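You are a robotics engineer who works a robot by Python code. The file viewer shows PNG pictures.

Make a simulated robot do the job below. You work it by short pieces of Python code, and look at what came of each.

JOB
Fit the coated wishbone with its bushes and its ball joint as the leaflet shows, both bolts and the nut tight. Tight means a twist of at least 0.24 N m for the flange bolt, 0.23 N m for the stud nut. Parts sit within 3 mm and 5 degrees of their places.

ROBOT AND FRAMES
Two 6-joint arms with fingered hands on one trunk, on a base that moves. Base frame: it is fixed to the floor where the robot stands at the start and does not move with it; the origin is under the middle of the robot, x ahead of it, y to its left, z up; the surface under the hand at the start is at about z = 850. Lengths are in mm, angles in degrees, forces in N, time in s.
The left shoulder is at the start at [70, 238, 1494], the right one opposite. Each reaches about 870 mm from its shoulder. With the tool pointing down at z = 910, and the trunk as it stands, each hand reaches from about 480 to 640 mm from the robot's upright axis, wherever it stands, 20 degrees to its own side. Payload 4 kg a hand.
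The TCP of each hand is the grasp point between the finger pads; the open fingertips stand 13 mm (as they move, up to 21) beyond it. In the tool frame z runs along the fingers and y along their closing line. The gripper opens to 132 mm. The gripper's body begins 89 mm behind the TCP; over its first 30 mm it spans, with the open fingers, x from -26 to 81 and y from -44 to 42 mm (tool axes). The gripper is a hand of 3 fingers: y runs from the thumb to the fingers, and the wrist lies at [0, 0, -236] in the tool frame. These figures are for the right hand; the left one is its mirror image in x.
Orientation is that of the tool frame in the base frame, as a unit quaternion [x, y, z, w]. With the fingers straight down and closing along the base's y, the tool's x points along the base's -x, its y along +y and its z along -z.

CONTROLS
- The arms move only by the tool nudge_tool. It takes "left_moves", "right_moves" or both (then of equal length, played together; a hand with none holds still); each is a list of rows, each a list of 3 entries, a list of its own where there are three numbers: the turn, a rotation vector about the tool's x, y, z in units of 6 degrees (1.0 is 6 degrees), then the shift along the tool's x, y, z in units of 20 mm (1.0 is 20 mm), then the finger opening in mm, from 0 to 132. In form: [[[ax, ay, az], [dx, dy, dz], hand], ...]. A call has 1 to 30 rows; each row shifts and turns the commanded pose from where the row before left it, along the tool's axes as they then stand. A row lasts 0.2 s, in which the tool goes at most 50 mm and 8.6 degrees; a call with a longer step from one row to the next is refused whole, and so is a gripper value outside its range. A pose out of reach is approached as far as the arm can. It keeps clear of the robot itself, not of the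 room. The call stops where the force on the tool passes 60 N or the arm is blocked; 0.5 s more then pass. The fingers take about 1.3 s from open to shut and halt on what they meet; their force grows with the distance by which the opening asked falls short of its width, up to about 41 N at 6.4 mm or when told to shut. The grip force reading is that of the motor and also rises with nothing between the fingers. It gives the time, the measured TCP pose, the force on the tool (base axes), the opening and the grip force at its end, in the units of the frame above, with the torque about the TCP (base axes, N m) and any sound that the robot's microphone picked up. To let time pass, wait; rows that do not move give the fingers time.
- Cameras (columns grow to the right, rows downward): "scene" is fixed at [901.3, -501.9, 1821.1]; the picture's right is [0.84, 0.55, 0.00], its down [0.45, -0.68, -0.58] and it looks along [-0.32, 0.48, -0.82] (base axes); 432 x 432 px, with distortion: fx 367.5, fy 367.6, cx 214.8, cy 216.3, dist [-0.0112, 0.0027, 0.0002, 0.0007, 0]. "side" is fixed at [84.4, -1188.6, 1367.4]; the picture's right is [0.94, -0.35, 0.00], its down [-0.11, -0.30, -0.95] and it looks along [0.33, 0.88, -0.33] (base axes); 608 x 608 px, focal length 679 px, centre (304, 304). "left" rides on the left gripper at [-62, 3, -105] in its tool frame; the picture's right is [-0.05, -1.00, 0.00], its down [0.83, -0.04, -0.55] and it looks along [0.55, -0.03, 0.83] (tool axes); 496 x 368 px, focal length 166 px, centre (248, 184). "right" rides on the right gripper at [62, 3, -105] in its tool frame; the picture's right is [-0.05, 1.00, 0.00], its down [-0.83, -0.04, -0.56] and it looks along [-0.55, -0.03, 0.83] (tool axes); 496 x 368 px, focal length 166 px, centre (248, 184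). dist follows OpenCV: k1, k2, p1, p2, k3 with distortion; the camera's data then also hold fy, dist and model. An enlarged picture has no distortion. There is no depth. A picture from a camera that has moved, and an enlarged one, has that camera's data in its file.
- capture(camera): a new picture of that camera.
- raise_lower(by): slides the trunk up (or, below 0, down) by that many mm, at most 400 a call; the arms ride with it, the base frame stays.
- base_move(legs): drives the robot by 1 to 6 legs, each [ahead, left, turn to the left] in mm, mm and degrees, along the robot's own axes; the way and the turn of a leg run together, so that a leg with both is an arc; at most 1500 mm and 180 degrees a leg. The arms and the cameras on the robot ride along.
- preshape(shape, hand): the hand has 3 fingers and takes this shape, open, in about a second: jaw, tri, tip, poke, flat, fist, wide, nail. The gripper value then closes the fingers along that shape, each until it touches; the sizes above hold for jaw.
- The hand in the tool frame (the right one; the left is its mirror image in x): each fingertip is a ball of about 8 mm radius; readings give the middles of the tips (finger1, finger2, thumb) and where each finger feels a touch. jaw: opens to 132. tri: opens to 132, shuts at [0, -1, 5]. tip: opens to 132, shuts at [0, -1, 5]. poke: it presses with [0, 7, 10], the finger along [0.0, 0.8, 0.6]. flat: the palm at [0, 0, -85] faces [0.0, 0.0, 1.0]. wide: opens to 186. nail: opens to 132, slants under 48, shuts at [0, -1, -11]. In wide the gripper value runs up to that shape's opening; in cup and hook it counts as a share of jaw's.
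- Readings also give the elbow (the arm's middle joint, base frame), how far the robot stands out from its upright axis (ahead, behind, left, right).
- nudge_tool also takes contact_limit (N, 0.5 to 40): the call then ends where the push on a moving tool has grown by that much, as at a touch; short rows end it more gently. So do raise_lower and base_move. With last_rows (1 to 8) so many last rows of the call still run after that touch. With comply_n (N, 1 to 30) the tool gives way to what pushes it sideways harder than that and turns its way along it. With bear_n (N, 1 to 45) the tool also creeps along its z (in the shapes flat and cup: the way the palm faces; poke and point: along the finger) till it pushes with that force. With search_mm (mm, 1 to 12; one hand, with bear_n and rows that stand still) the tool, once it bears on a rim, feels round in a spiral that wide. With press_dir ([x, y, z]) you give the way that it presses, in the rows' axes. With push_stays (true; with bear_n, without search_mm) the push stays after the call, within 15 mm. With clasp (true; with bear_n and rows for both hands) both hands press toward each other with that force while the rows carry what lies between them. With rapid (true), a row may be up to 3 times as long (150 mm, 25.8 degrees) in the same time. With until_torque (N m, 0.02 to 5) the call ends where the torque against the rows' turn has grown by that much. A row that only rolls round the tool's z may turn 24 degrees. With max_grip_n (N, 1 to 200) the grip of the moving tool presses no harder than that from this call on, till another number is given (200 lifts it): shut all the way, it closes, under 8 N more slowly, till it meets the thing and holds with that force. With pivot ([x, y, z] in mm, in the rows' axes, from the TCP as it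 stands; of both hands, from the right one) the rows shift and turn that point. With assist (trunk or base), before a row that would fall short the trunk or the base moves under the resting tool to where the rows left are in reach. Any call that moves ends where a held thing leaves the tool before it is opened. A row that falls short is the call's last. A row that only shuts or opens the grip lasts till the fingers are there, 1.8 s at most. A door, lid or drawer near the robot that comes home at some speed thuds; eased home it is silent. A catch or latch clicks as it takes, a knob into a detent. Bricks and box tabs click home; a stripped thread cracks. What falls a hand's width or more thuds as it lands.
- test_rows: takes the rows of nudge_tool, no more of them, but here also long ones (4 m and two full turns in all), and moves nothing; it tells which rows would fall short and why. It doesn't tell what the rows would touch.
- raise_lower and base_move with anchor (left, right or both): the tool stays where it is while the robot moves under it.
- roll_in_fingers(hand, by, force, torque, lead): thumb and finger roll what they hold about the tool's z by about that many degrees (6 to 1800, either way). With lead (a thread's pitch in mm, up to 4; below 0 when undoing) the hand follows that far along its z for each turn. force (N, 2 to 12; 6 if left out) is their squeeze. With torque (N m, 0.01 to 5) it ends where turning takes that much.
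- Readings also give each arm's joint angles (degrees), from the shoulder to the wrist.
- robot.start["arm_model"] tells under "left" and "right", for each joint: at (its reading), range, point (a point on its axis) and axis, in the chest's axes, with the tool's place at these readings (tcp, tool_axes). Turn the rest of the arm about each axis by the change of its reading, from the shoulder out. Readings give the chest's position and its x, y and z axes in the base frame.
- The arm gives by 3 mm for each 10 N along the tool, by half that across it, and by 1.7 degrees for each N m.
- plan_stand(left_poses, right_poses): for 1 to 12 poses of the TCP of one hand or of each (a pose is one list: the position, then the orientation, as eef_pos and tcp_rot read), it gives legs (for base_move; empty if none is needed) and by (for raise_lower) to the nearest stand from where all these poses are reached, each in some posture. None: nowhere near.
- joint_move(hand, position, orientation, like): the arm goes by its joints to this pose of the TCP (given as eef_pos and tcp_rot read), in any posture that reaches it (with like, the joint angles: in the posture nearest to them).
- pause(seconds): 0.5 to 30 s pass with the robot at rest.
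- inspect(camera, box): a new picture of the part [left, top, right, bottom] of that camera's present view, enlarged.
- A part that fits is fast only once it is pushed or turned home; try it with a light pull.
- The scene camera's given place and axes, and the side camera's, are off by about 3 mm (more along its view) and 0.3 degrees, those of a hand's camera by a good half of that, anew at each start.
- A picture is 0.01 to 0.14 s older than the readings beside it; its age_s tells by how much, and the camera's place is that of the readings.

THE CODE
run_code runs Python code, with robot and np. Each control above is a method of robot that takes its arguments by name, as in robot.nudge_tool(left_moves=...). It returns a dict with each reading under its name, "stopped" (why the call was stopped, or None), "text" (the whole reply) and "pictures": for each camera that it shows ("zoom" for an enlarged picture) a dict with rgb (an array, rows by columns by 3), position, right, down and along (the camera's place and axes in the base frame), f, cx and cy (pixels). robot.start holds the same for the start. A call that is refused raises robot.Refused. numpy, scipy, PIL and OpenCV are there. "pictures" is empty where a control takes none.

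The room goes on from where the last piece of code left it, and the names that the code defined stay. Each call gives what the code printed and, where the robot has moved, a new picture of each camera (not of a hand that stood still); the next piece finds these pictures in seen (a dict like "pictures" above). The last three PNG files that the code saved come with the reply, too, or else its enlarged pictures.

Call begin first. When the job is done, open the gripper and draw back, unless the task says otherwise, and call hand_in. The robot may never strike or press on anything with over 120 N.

Request:
begin()

```text
The code runs in /workdir/runs/start0.
clock: 0.0
left_eef_pos: [511.7, 202.0, 986.4]
left_tcp_rot: [0.0, 1.0, 0.0, -0.001]
left_ft_force: [0.5, -0.2, 0.2]
left_ft_torque: [0.03, 0.02, -0.02]
left_finger_gap: 131.9
left_grip_force: 0.0
left_shape: jaw
left_fingertips: [[-11.3, 74.3, 4.8], [12.5, 73.7, 4.9], [0.3, -75.0, 4.2]]
left_joint angles: [17.2, -5.1, 0.0, 82.9, -5.0, -100.0, 90.6]
left_elbow: [193.8, 209.5, 1197.1]
right_eef_pos: [534.6, -344.1, 1104.0]
right_tcp_rot: [0.0, 1.0, 0.0, -0.001]
right_ft_force: [0.2, 0.2, -0.8]
right_ft_torque: [-0.01, -0.02, 0.01]
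right_finger_gap: 132.0
right_grip_force: 0.0
right_shape: jaw
right_fingertips: [[12.8, 74.3, 4.6], [-11.9, 74.3, 5.1], [-0.3, -74.2, 4.2]]
right_joint angles: [26.6, 17.2, 0.0, 88.4, 17.0, -115.0, -90.5]
right_elbow: [232.9, -332.7, 1237.1]
trunk travel left (down, up): [-940.0, 0.0]
robot x, y, heading: [0.6, 0.0, -0.1]
stands out: [599.0, 235.0, 296.0, 430.0]
chest position: [3.7, -0.8, 1493.8]
chest axes: [[1.0, 0.0, -0.0027], [0.0, 1.0, 0.0005], [0.0027, -0.0005, 1.0]]
at 0 s; pictures: scene, right, left, side
```

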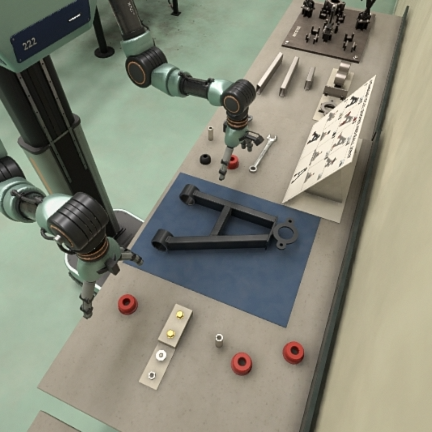

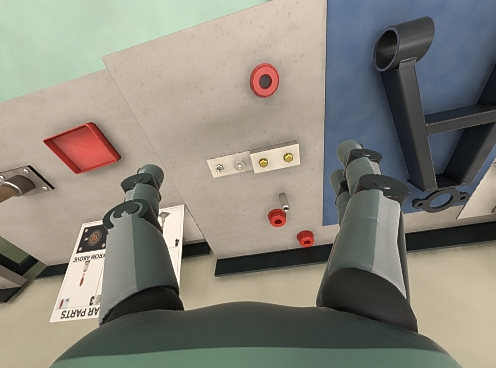

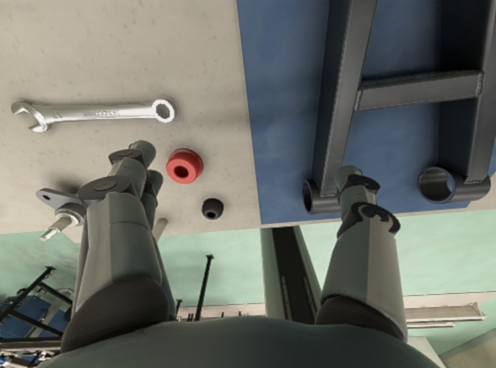

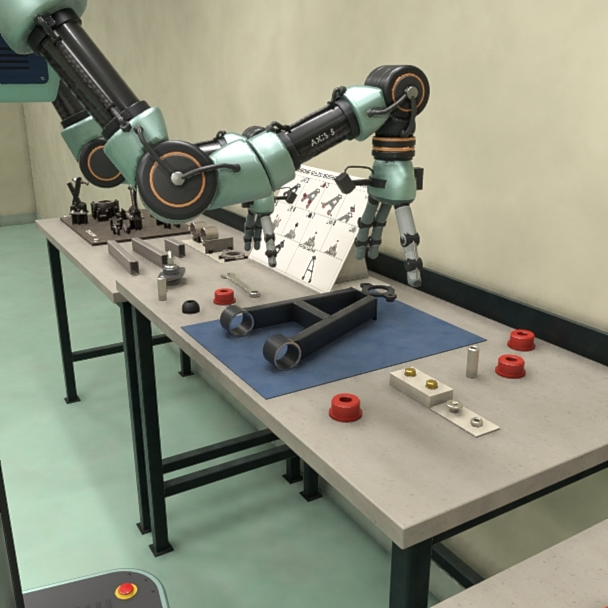

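```python
from PIL import Image
import cv2
print(robot.start.keys())
print(robot.start['arm_model'])
def save(p,name,scale=1):
    im=Image.fromarray(p['rgb'].astype(np.uint8))
    if scale!=1: im=im.resize((int(im.width*scale),int(im.height*scale)),Image.LANCZOS)
    im.save(name)
r=robot.inspect(camera='side',box=[240,155,380,295]); save(r['pictures']['zoom'],'a.png'); print(r['text']); print({k:v for k,v in r['pictures']['zoom'].items() if k!='rgb'})
r=robot.inspect(camera='scene',box=[265,70,405,210]); save(r['pictures']['zoom'],'b.png')
r=robot.inspect(camera='scene',box=[180,90,300,210]); save(r['pictures']['zoom'],'c.png')
```

```text
dict_keys(['stopped', 'text', 'clock', 'left_eef_pos', 'left_tcp_rot', 'left_ft_force', 'left_ft_torque', 'left_finger_gap', 'left_grip_force', 'left_shape', 'left_fingertips', 'left_joint angles', 'left_elbow', 'right_eef_pos', 'right_tcp_rot', 'right_ft_force', 'right_ft_torque', 'right_finger_gap', 'right_grip_force', 'right_shape', 'right_fingertips', 'right_joint angles', 'right_elbow', 'trunk travel left (down, up)', 'robot x, y, heading', 'stands out', 'chest position', 'chest axes', 'pictures', 'arm_model'])
{'left': {'at': [17.17, -5.12, 0.0, 82.92, -4.97, -100.02, 90.64], 'range': [[-66.0, 170.0], [-23.0, 147.0], [0.0, 0.0], [2.0, 144.0], [-164.0, 164.0], [-115.0, 115.0], [-172.0, 172.0]], 'point': [[66.0, 168.6, 0.5], [66.0, 238.4, 0.5], [94.5, 229.8, -90.9], [189.6, 209.7, -295.4], [294.2, 205.9, -306.7], [505.3, 203.6, -268.4], [505.5, 203.5, -323.4]], 'axis': [[0.0, -1.0, 0.0005], [0.9546, 0.0001, 0.2978], [0.0, 0.0, 0.0], [-0.0266, -0.996, 0.0856], [-0.9839, 0.0109, -0.1784], [-0.0112, -0.9999, 0.0004], [-0.0044, 0.0004, 1.0]], 'slides': [False, False, False, False, False, False, False], 'tcp': [506.3, 203.5, -504.8],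 'tool_axes': [[-1.0, -0.0001, -0.0044], [-0.0001, 1.0, -0.0004], [0.0044, -0.0004, -1.0]]}, 'right': {'at': [26.59, 17.18, 0.0, 88.43, 16.96, -114.99, -90.52], 'range': [[-66.0, 170.0], [-23.0, 147.0], [0.0, 0.0], [2.0, 144.0], [-164.0, 164.0], [-115.0, 115.0], [-172.0, 172.0]], 'point': [[66.0, -167.1, 0.7], [66.0, -236.9, 0.7], [107.3, -265.4, -81.3], [230.5, -331.7, -259.2], [333.9, -341.4, -242.1], [528.0, -343.1, -150.6], [528.2, -343.1, -205.6]], 'axis': [[0.0, -1.0, 0.0005], [-0.893, -0.0002, -0.45], [0.0, 0.0, 0.0], [-0.1329, -0.9553, 0.2642], [0.9045, -0.0079, 0.4264], [-0.0089, -1.0, 0.0004], [0.0043, -0.0004, -1.0]], 'slides': [False, False, False, False, False, False, False], 'tcp': [529.0, -343.2, -386.9], 'tool_axes': [[-1.0, -0.0002, -0.0043], [-0.0002, 1.0, -0.0004], [0.0043, -0.0004, -1.0]]}}
4.34 times; it has an f, cx and cy of its own
{'position': array([   84.4, -1188.6,  1367.4]), 'right': array([ 0.9356, -0.353 ,  0.    ]), 'down': array([-0.1148, -0.3043, -0.9456]), 'along': array([ 0.3338,  0.8847, -0.3253]), 'f': 2949.8, 'cx': 277.9, 'cy': 647.1, 'age_s': 0.109}
at 0 s; pictures: a.png, b.png, c.png
```

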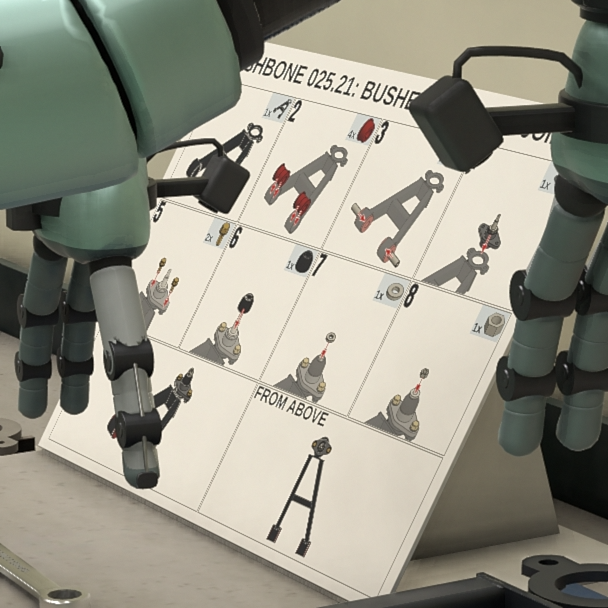

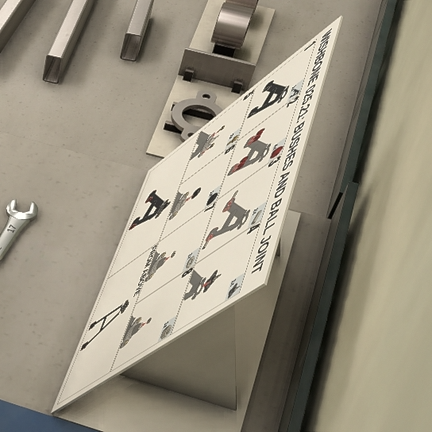

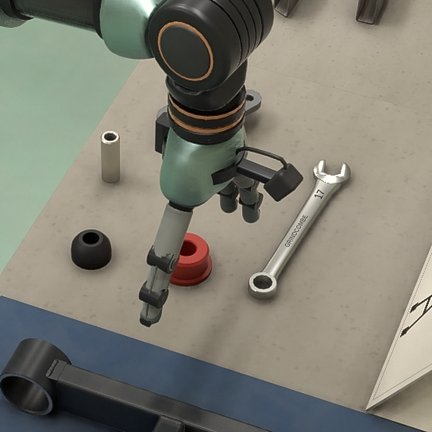

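```python
from scipy.spatial.transform import Rotation as Rot
np.set_printoptions(precision=2,suppress=True,linewidth=160)
def zoom(cam,box,name=None,scale=1):
    r=robot.inspect(camera=cam,box=[int(b) for b in box]); p=r['pictures']['zoom']
    if name: save(p,name,scale)
    return p
def ray(p,u,v):
    d=np.array(p['along'])+np.array(p['right'])*(u-p['cx'])/p['f']+np.array(p['down'])*(v-p['cy'])/p.get('fy',p['f'])
    return np.array(p['position'],float),d/np.linalg.norm(d)
def onz(p,u,v,z):
    o,d=ray(p,u,v); return o+d*(z-o[2])/d[2]
def proj(p,X):
    X=np.array(X,float)-np.array(p['position'])
    w=X@np.array(p['along'])
    return np.stack([p['cx']+p['f']*(X@np.array(p['right']))/w,p['cy']+p.get('fy',p['f'])*(X@np.array(p['down']))/w],-1)
def tri(*obs):
    A=np.zeros((3,3));b=np.zeros(3);rs=[]
    for p,u,v in obs:
        o,d=ray(p,u,v);M=np.eye(3)-np.outer(d,d);A+=M;b+=M@o;rs.append((o,M))
    X=np.linalg.solve(A,b)
    return X,[round(float(np.linalg.norm(M@(X-o))),2) for o,M in rs]
z1=zoom('side',[200,270,420,400],'a.png',1.5)
z2=zoom('side',[320,310,550,450],'b.png',1.5)
z3=zoom('side',[140,220,280,330],'c.png',1.5)
```

```text
at 0 s; pictures: a.png, b.png, c.png
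```

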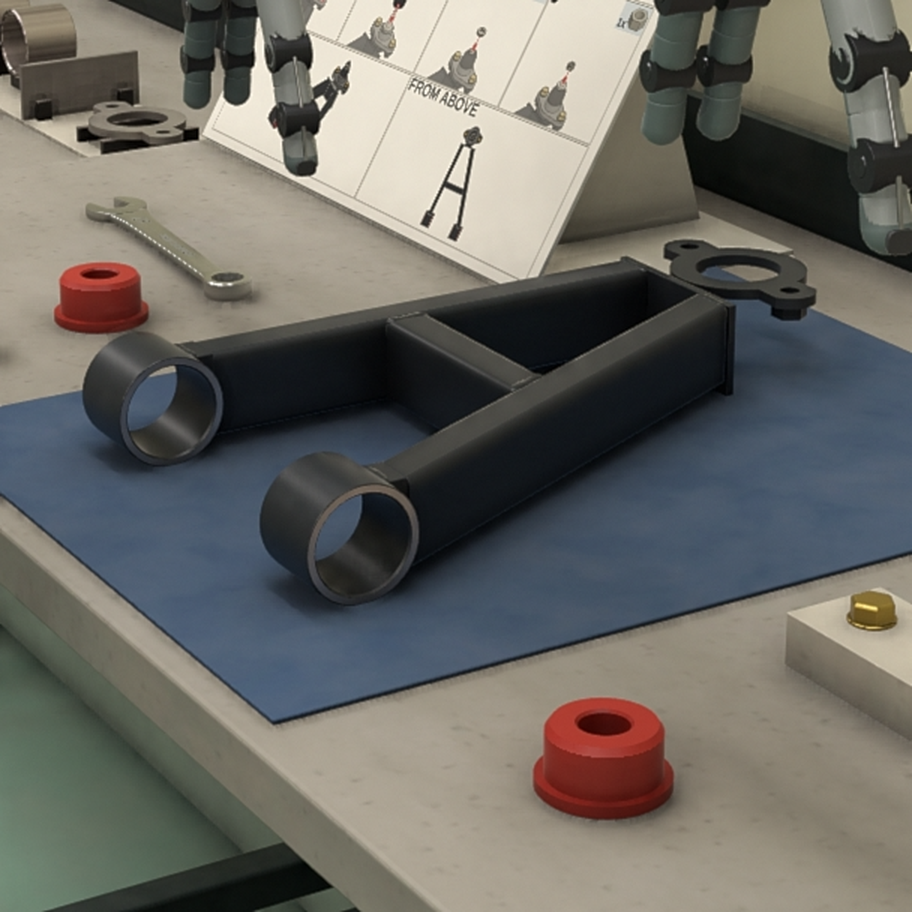

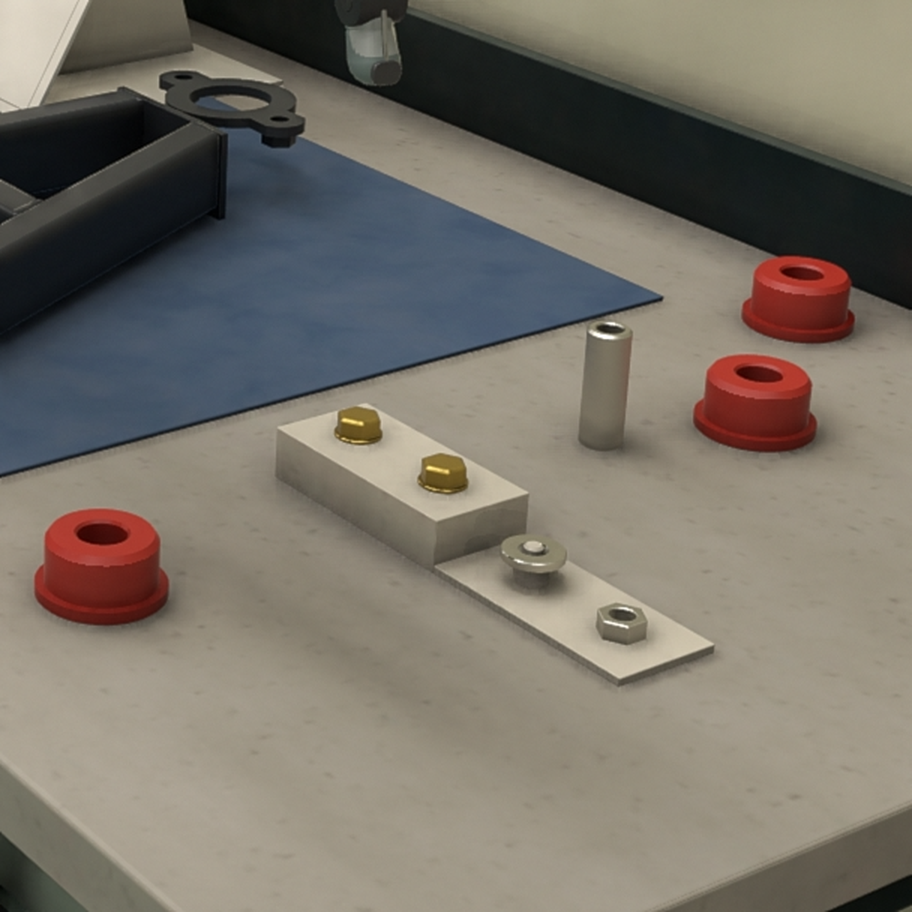

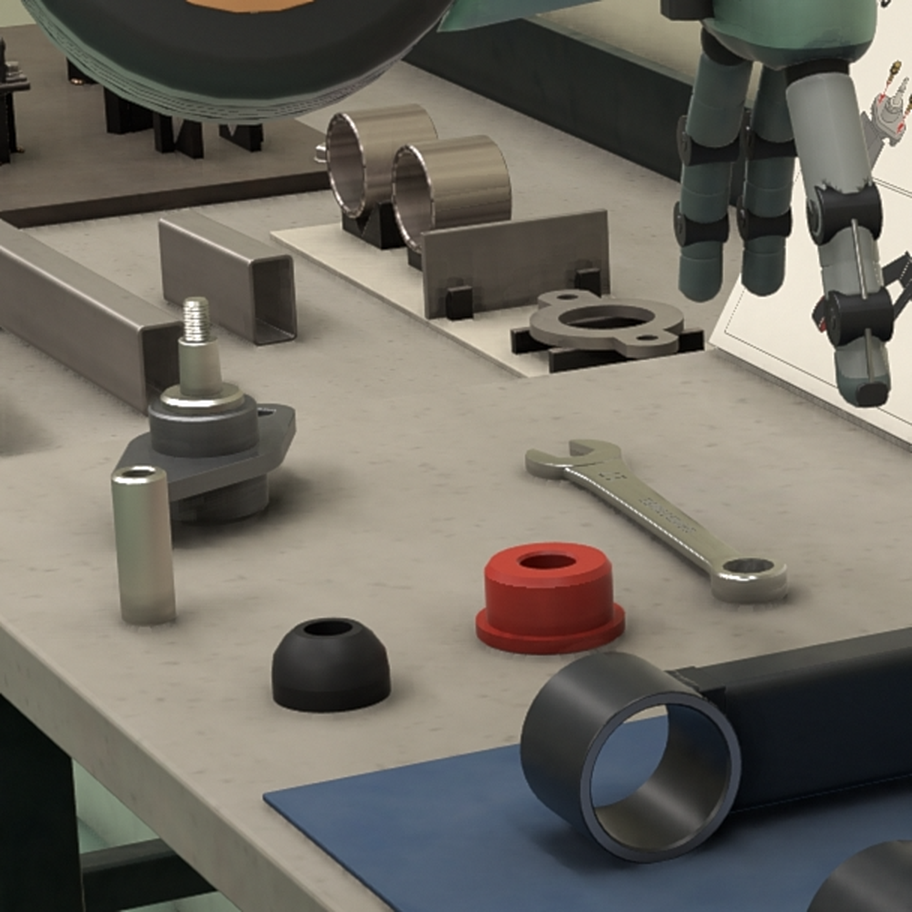

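```python
S=dict(robot.start)
def upd(r):
    for k,v in r.items():
        if k not in('pictures',): S[k]=v
    return r
def pose(h): return np.array(S[h+'_eef_pos'],float),Rot.from_quat(S[h+'_tcp_rot'])
G={'left':132,'right':132}
def mkrows(p0,R0,p1,R1,g,step=40,astep=7.5,n=None):
    dR=(R0.inv()*R1).as_rotvec(); ang=np.degrees(np.linalg.norm(dR))
    if n is None: n=max(1,int(np.ceil(np.linalg.norm(p1-p0)/step)),int(np.ceil(ang/astep)))
    rows=[]
    for i in range(n):
        Ri=R0*Rot.from_rotvec(dR*i/n)
        rows.append([list(map(float,np.degrees(dR/n)/6)),list(map(float,Ri.inv().apply((p1-p0)/n)/20)),float(g)])
    return rows
def st(h,r=None):
    p,R=pose(h)
    print(h,'t',S['clock'],'p',p,'z',R.apply([0,0,1]).round(3),'y',R.apply([0,1,0]).round(3),'F',S[h+'_ft_force'],'T',S[h+'_ft_torque'],'gap',S[h+'_finger_gap'],'gf',S[h+'_grip_force'],'stop',S['stopped'])
def nudge(h,rows,**kw):
    r=robot.nudge_tool(**{h+'_moves':rows},**kw); upd(r); G[h]=rows[-1][2]; return r
def goto(h,p=None,R=None,g=None,step=40,astep=7.5,quiet=False,**kw):
    p0,R0=pose(h)
    p=p0 if p is None else np.array(p,float); R=R0 if R is None else R
    g=G[h] if g is None else g
    rows=mkrows(p0,R0,p,R,g,step,astep)
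    for i in range(0,len(rows),30):
        r=nudge(h,rows[i:i+30],**kw)
        if r['stopped']: break
    if not quiet:
        st(h); p1,R1=pose(h); print('   err',p1-p,round(np.degrees((R1.inv()*R).magnitude()),2))
    return r
def Rzy(z,y):
    z=np.array(z,float);z/=np.linalg.norm(z);y=np.array(y,float);y-=z*(y@z);y/=np.linalg.norm(y)
    return Rot.from_matrix(np.stack([np.cross(y,z),y,z],1))
def Rdown(yaw=0): return Rot.from_euler('z',yaw,degrees=True)*Rzy([0,0,-1],[0,1,0])
sc=robot.start['pictures']['scene']; sd=robot.start['pictures']['side']
for n,(u,v),z in [('bushA',(127,302),870),('bushB',(241,361),870),('bushC',(293,350),870),('bushD',(233,159),870),('eyeR',(160,238),880),('eyeL',(188,194),880),('ring',(285,232),895),('boot',(205,158),865),('sleeveL',(210,128),900),('sleeveR',(219,337),900),('bolt1',(180,314),875),('bolt2',(171,333),875),('washer',(161,355),862),('nut',(152,375),858),('leaf bl',(313,127),850),('leaf br',(282,203),850),('span',(253,169),855),('span',(273,137),855)]:
    print(n,onz(sc,u,v,z))
print(tri((sc,375,75),(sd,293,163)), tri((sc,351,162),(sd,380,190)))
```

```text
bushA [ 488.7  -308.14  870.  ]
bushB [ 827.28 -270.3   870.  ]
bushC [ 923.34 -175.62  870.  ]
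bushD [449.11 306.96 870.  ]
eyeR [ 441.68 -101.44  880.  ]
eyeL [413.26  82.84 880.  ]
ring [749.35 114.19 895.  ]
boot [360.   260.32 865.  ]
sleeveL [309.31 369.53 900.  ]
sleeveR [ 754.34 -258.42  900.  ]
bolt1 [ 630.81 -257.55  875.  ]
bolt2 [ 641.38 -310.95  875.  ]
washer [ 650.33 -366.51  862.  ]
nut [ 660.19 -415.65  858.  ]
leaf bl [611.06 642.43 850.  ]
leaf br [681.41 241.51 850.  ]
span [526.89 316.95 855.  ]
span [508.86 501.32 855.  ]
(array([ 753.04,  670.93, 1115.11]), [1.02, 1.02]) (array([ 830.78,  276.92, 1096.49]), [2.29, 2.29])
at 0 s; pictures: none, as the robot has not moved
```

```python
p0,R0=pose('left')
goto('left',p0+[0,0,120])
p0,R0=pose('left')
R1=Rzy([0.95,0.15,-0.27],[-0.15,0.95,0])
rows=mkrows(p0,R0,np.array([590,410,1100.]),R1,132)
print(robot.test_rows(left_moves=rows)['text'])
```

```text
left t 1.3 p [ 511.7  202.9 1079.3] z [ 0.  0. -1.] y [-0.  1. -0.] F [0.3, 0.6, 0.2] T [0.0, -0.03, -0.01] gap 131.9 gf 0.0 stop None
   err [  0.    0.9 -27.1] 0.26
every row is in reach
left fingertips at the last pose, as now bent (base frame): [[585.0, 484.0, 1112.0], [578.0, 483.0, 1089.0], [604.0, 336.0, 1100.0]]
at 1 s; pictures: scene, left, side
```

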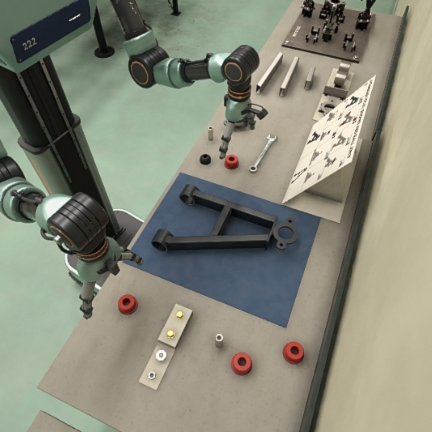

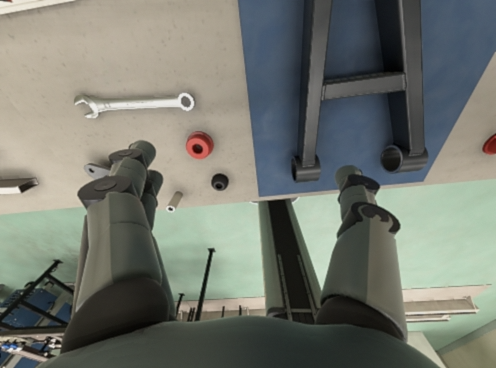

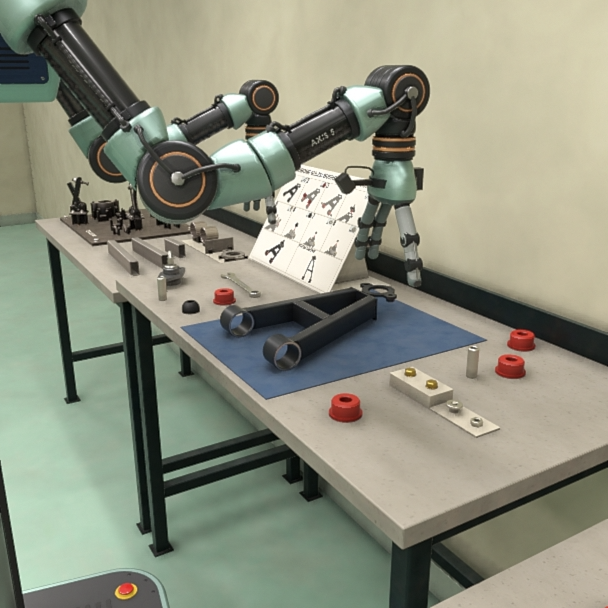

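```python
print(S['text'])
r=goto('left',[590,410,1100.],R1)
print(r['text'])
```

```text
clock: 1.3
left_eef_pos: [511.7, 202.9, 1079.3]
left_tcp_rot: [-0.001, 1.0, 0.0, 0.001]
left_ft_force: [0.3, 0.6, 0.2]
left_ft_torque: [0.0, -0.03, -0.01]
left_finger_gap: 131.9
left_grip_force: 0.0
left_shape: jaw
left_fingertips: [[-11.3, 74.3, 4.8], [12.5, 73.7, 4.9], [0.3, -75.0, 4.2]]
left_joint angles: [20.8, -6.1, 0.0, 94.9, -6.3, -115.4, 89.4]
left_elbow: [209.4, 205.5, 1208.0]
left hand out of reach, approached as far as the arm can: row 4 (row 4: joint 5 at its end (1 is at the shoulder); short by 27.0 mm and 0.0 degrees)
right_eef_pos: [534.6, -344.2, 1103.9]
right_tcp_rot: [0.0, 1.0, 0.001, -0.001]
right_ft_force: [-0.5, 0.5, 0.0]
right_ft_torque: [-0.02, 0.01, 0.02]
right_finger_gap: 132.0
right_grip_force: 0.0
right_shape: jaw
right_fingertips: [[12.8, 74.3, 4.6], [-11.9, 74.3, 5.1], [-0.3, -74.2, 4.2]]
right_joint angles: [26.6, 17.2, 0.0, 88.4, 17.0, -115.0, -90.5]
right_elbow: [234.8, -331.0, 1233.9]
left joints allow a turn about the tool's z of: [260.0, -80.0]
trunk travel left (down, up): [-940.0, 0.0]
robot x, y, heading: [0.6, 0.0, -0.1]
stands out: [599.0, 235.0, 297.0, 430.0]
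chest position: [3.8, -0.8, 1493.8]
chest axes: [[1.0, 0.0, -0.0028], [0.0, 1.0, 0.0004], [0.0028, -0.0004, 1.0]]
left t 4.5 p [ 588.5  412.  1099.4] z [ 0.95  0.15 -0.27] y [-0.15  0.99 -0.  ] F [0.5, 1.3, -0.6] T [0.01, 0.0, 0.01] gap 131.9 gf 0.1 stop None
   err [-1.5  2.  -0.6] 0.3
clock: 4.5
left_eef_pos: [588.5, 412.0, 1099.4]
left_tcp_rot: [-0.061, 0.796, 0.046, 0.601]
left_ft_force: [0.5, 1.3, -0.6]
left_ft_torque: [0.01, 0.0, 0.01]
left_finger_gap: 131.9
left_grip_force: 0.1
left_shape: jaw
left_fingertips: [[-11.3, 74.3, 4.8], [12.5, 73.7, 4.9], [0.3, -75.0, 4.2]]
left_joint angles: [-10.5, 27.2, 0.0, 98.7, -16.7, -18.1, 135.5]
left_elbow: [45.6, 382.9, 1209.5]
right_eef_pos: [534.2, -343.8, 1103.2]
right_tcp_rot: [0.0, 1.0, 0.0, -0.001]
right_ft_force: [0.7, 0.2, 0.0]
right_ft_torque: [-0.03, -0.01, 0.02]
right_finger_gap: 132.0
right_grip_force: 0.0
right_shape: jaw
right_fingertips: [[12.8, 74.3, 4.6], [-11.9, 74.3, 5.1], [-0.3, -74.2, 4.2]]
right_joint angles: [26.7, 17.2, 0.0, 88.2, 16.9, -114.9, -90.6]
right_elbow: [233.2, -331.0, 1234.3]
left joints allow a turn about the tool's z of: [310.0, -30.0]
trunk travel left (down, up): [-940.0, 0.0]
robot x, y, heading: [0.6, 0.0, -0.1]
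stands out: [615.0, 235.0, 496.0, 429.0]
chest position: [3.2, 0.7, 1493.3]
chest axes: [[1.0, 0.0, -0.0022], [0.0, 1.0, -0.0002], [0.0022, 0.0002, 1.0]]
at 5 s; pictures: scene, left, side
```

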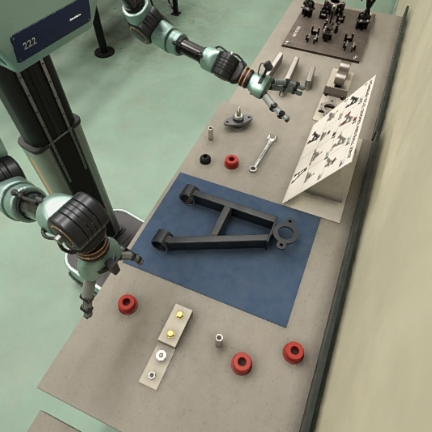

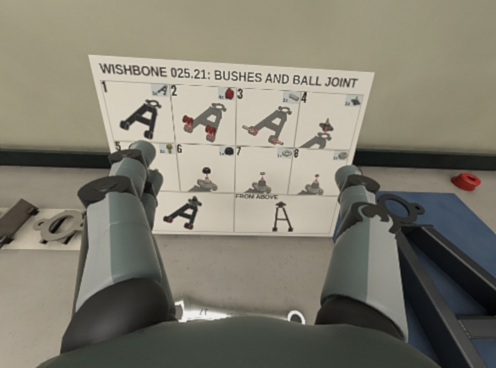

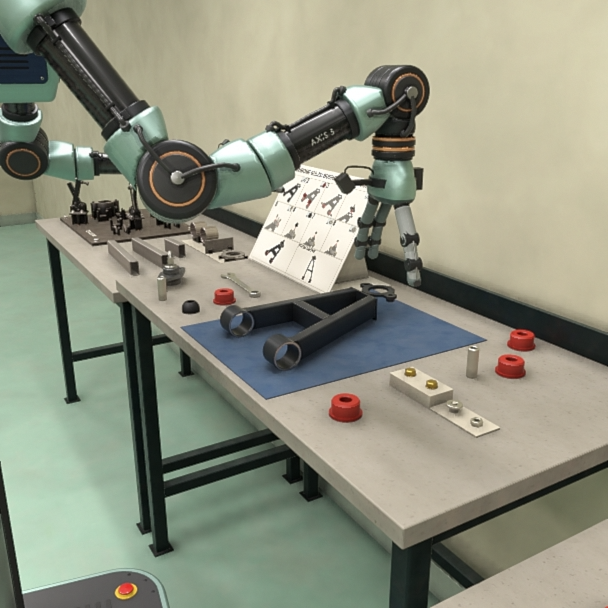

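```python
zoom('left',[98,78,238,152],'a.png',2.4)
zoom('left',[232,80,372,154],'b.png',2.4)
zoom('left',[160,140,345,238],'c.png',2.4)
```

```text
at 5 s; pictures: a.png, b.png, c.png
```

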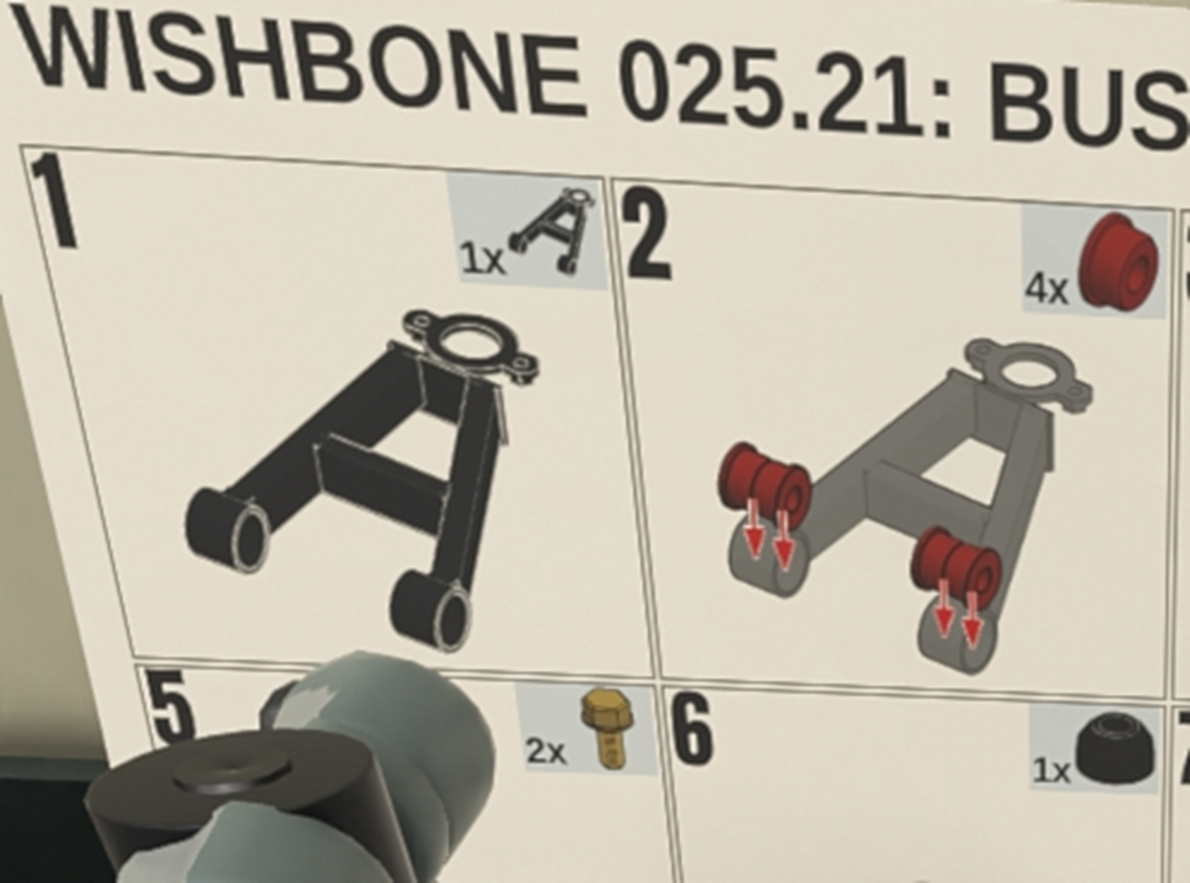

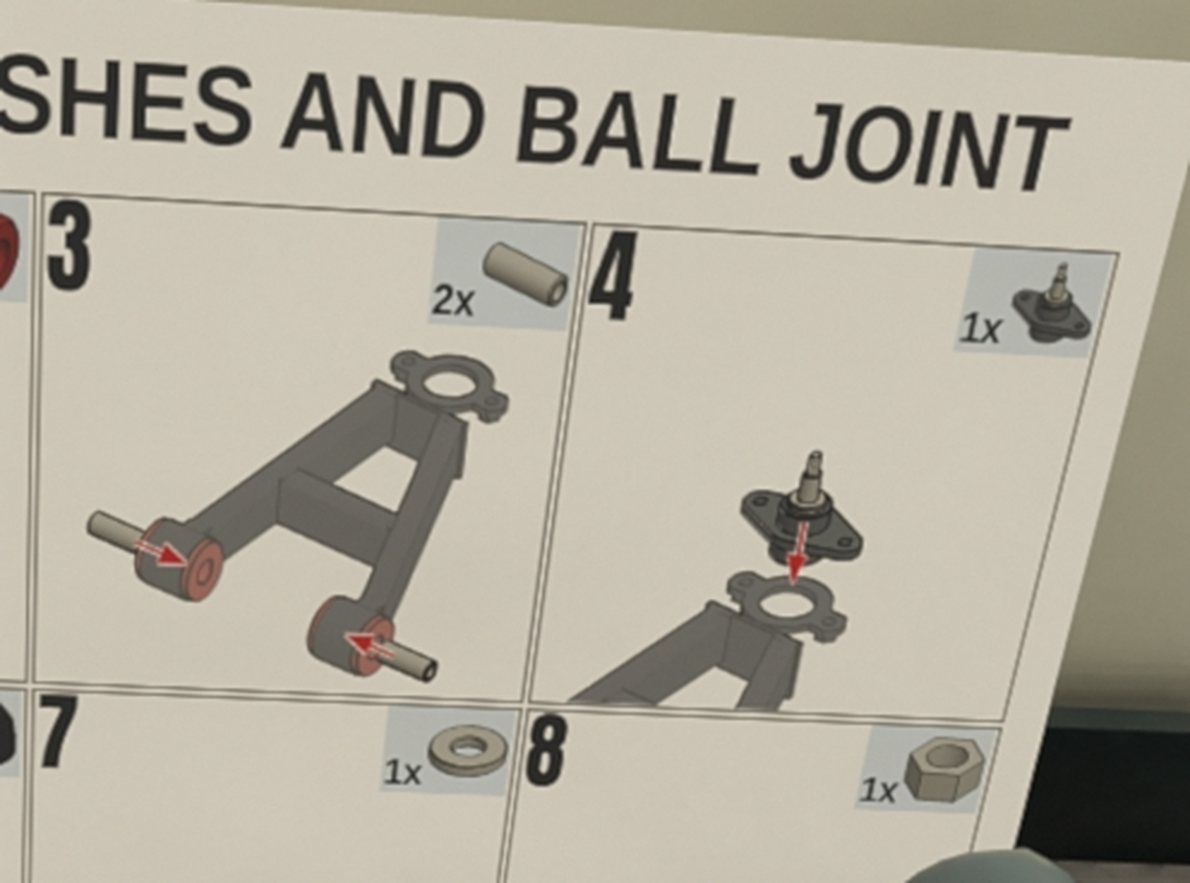

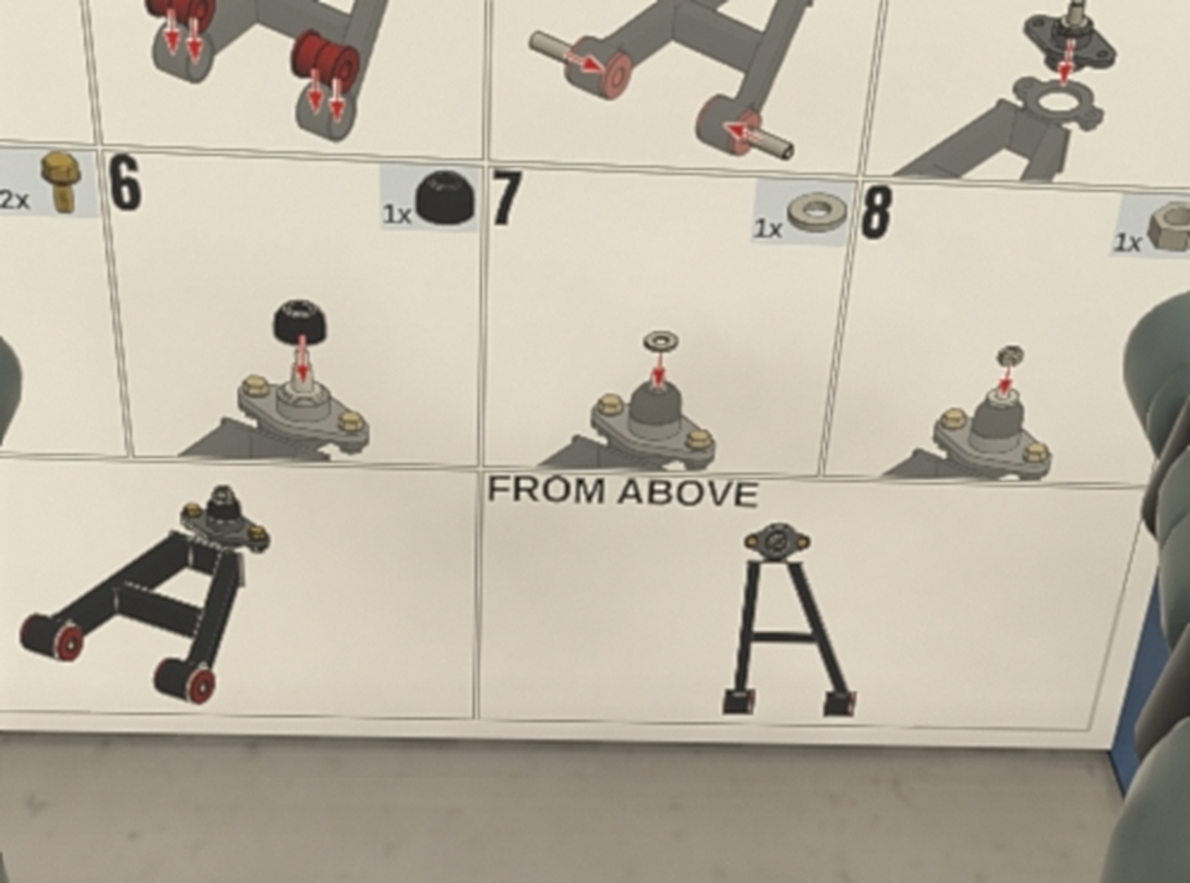

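```python
import time; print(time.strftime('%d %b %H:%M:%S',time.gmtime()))
zoom('side',[250,190,350,290],'a.png',1.5)
ims=[]
for sh in ['tri','tip','nail','jaw']:
    r=upd(robot.preshape(shape=sh,hand='right')); print(sh,r['right_fingertips'],r['right_finger_gap'])
    for g in [44,16]:
        r=nudge('right',[[[0,0,0],[0,0,0],g]]); print('  ',g,r['right_fingertips'],r['right_finger_gap'])
        if g==44:
            ims.append(zoom('side',[330,165,460,295])['rgb']); ims.append(cv2.resize(r['pictures']['right']['rgb'][:,64:432],(608,608)))
Image.fromarray(np.vstack([np.hstack(ims[0:2]),np.hstack(ims[2:4])])).save('b.png')
Image.fromarray(np.vstack([np.hstack(ims[4:6]),np.hstack(ims[6:8])])).save('c.png')
```

```text
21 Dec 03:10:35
tri [[12.8, 74.3, 4.6], [-11.9, 74.3, 5.1], [-0.3, -74.2, 4.2]] 132.0
   44 [[12.0, 30.5, 4.6], [-11.8, 30.2, 5.5], [0.3, -31.3, 3.5]] 44.0
Traceback (most recent call last):
  File "code7", line 10, in <module>
    ims.append(zoom('side',[330,165,460,295])['rgb']); ims.append(cv2.resize(r['pictures']['right']['rgb'][:,64:432],(608,608)))
                                                                             ~~~~~~~~~~~~~^^^^^^^^^
KeyError: 'right'
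at 8 s; pictures: scene, right, side, a.png
```

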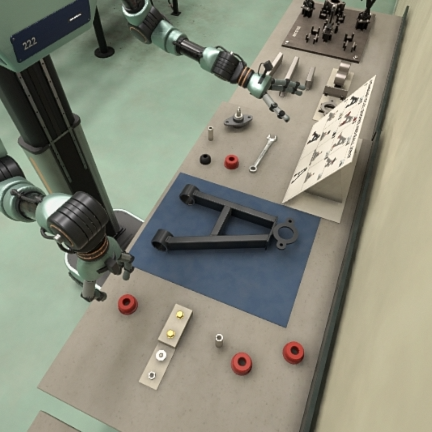

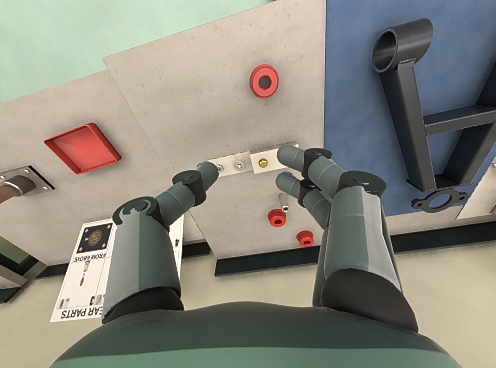

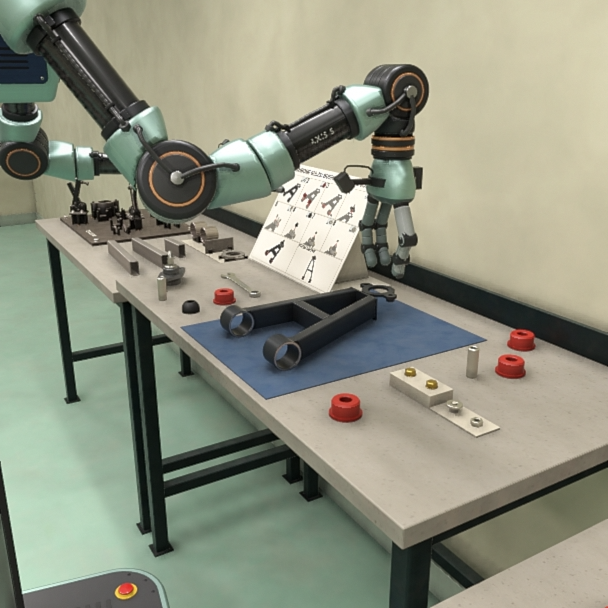

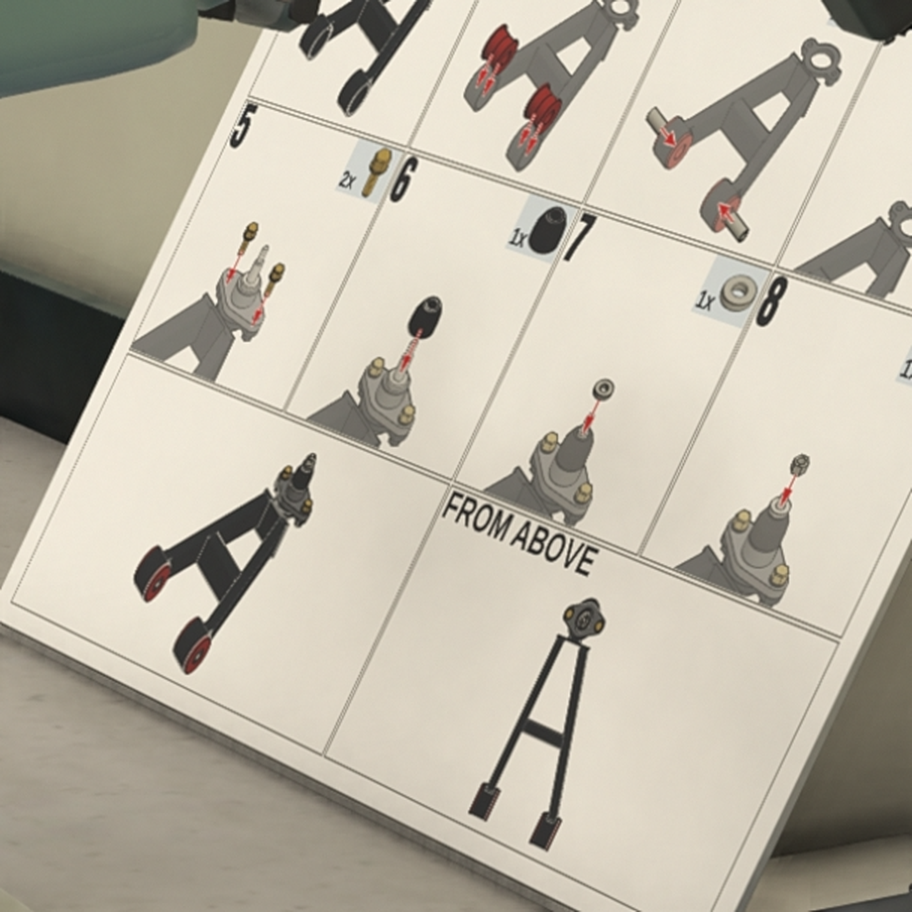

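```python
def cap(cam):
    return robot.capture(camera=cam)['pictures'][cam]
def grip(h,g,**kw): return nudge(h,[[[0,0,0],[0,0,0],float(g)]],**kw)
ims=[]
for sh in ['tri','tip','nail','jaw']:
    r=upd(robot.preshape(shape=sh,hand='right')); print(sh,r['right_fingertips'],r['right_finger_gap'])
    for g in [44,16,4]:
        r=grip('right',g); print('  ',g,r['right_fingertips'],r['right_finger_gap'])
        if g==16:
            ims.append(zoom('side',[330,165,460,295])['rgb']); ims.append(cv2.resize(cap('right')['rgb'][:,64:432],(608,608)))
Image.fromarray(np.vstack([np.hstack(ims[0:2]),np.hstack(ims[2:4])])).save('b.png')
Image.fromarray(np.vstack([np.hstack(ims[4:6]),np.hstack(ims[6:8])])).save('c.png')
```

```text
tri [[11.7, 71.9, 6.2], [-12.3, 71.9, 6.1], [-0.1, -71.7, 4.8]] 121.5
   44 [[12.1, 29.1, 5.3], [-11.5, 29.1, 5.1], [0.2, -32.2, 3.7]] 43.0
   16 [[11.5, 14.6, 5.8], [-11.8, 14.9, 5.0], [-0.5, -17.2, 4.4]] 15.0
   4 [[11.7, 4.6, 2.8], [-12.9, 5.3, 2.9], [-0.9, -5.3, 1.5]] 3.1
tip [[11.4, 72.3, 5.7], [-11.8, 71.6, 5.8], [0.2, -72.8, 5.0]] 131.2
   44 [[12.0, 28.5, 4.6], [-12.2, 28.1, 4.8], [0.0, -28.8, 3.7]] 39.7
   16 [[12.8, 15.2, 5.0], [-12.5, 14.7, 5.2], [-0.8, -15.8, 4.4]] 16.6
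   4 [[12.4, 8.1, 5.4], [-12.4, 7.8, 4.2], [-0.6, -8.5, 2.9]] 3.1
nail [[11.6, 72.0, 6.1], [-12.4, 72.1, 6.3], [0.6, -73.4, 5.4]] 131.3
   44 [[11.9, 29.9, -10.4], [-12.5, 29.8, -10.3], [0.5, -30.2, -11.2]] 41.8
   16 [[12.2, 12.1, -11.9], [-11.8, 12.7, -11.2], [-0.1, -14.6, -12.7]] 12.6
   4 [[12.2, 6.3, -12.2], [-12.3, 5.3, -13.5], [0.0, -6.3, -15.4]] 1.9
jaw [[11.8, 72.0, 5.9], [-11.4, 71.4, 6.5], [-0.1, -72.3, 5.4]] 131.3
   44 [[12.9, 27.1, 4.9], [-11.4, 26.9, 5.5], [0.3, -27.6, 4.0]] 39.1
   16 [[12.2, 14.0, 4.5], [-11.6, 13.8, 5.4], [-0.3, -14.8, 3.4]] 15.6
   4 [[12.1, 5.3, 2.6], [-11.7, 4.2, 3.3], [-0.1, -5.0, 1.8]] 2.1
at 31 s; pictures: scene, right, side, b.png, c.png
```

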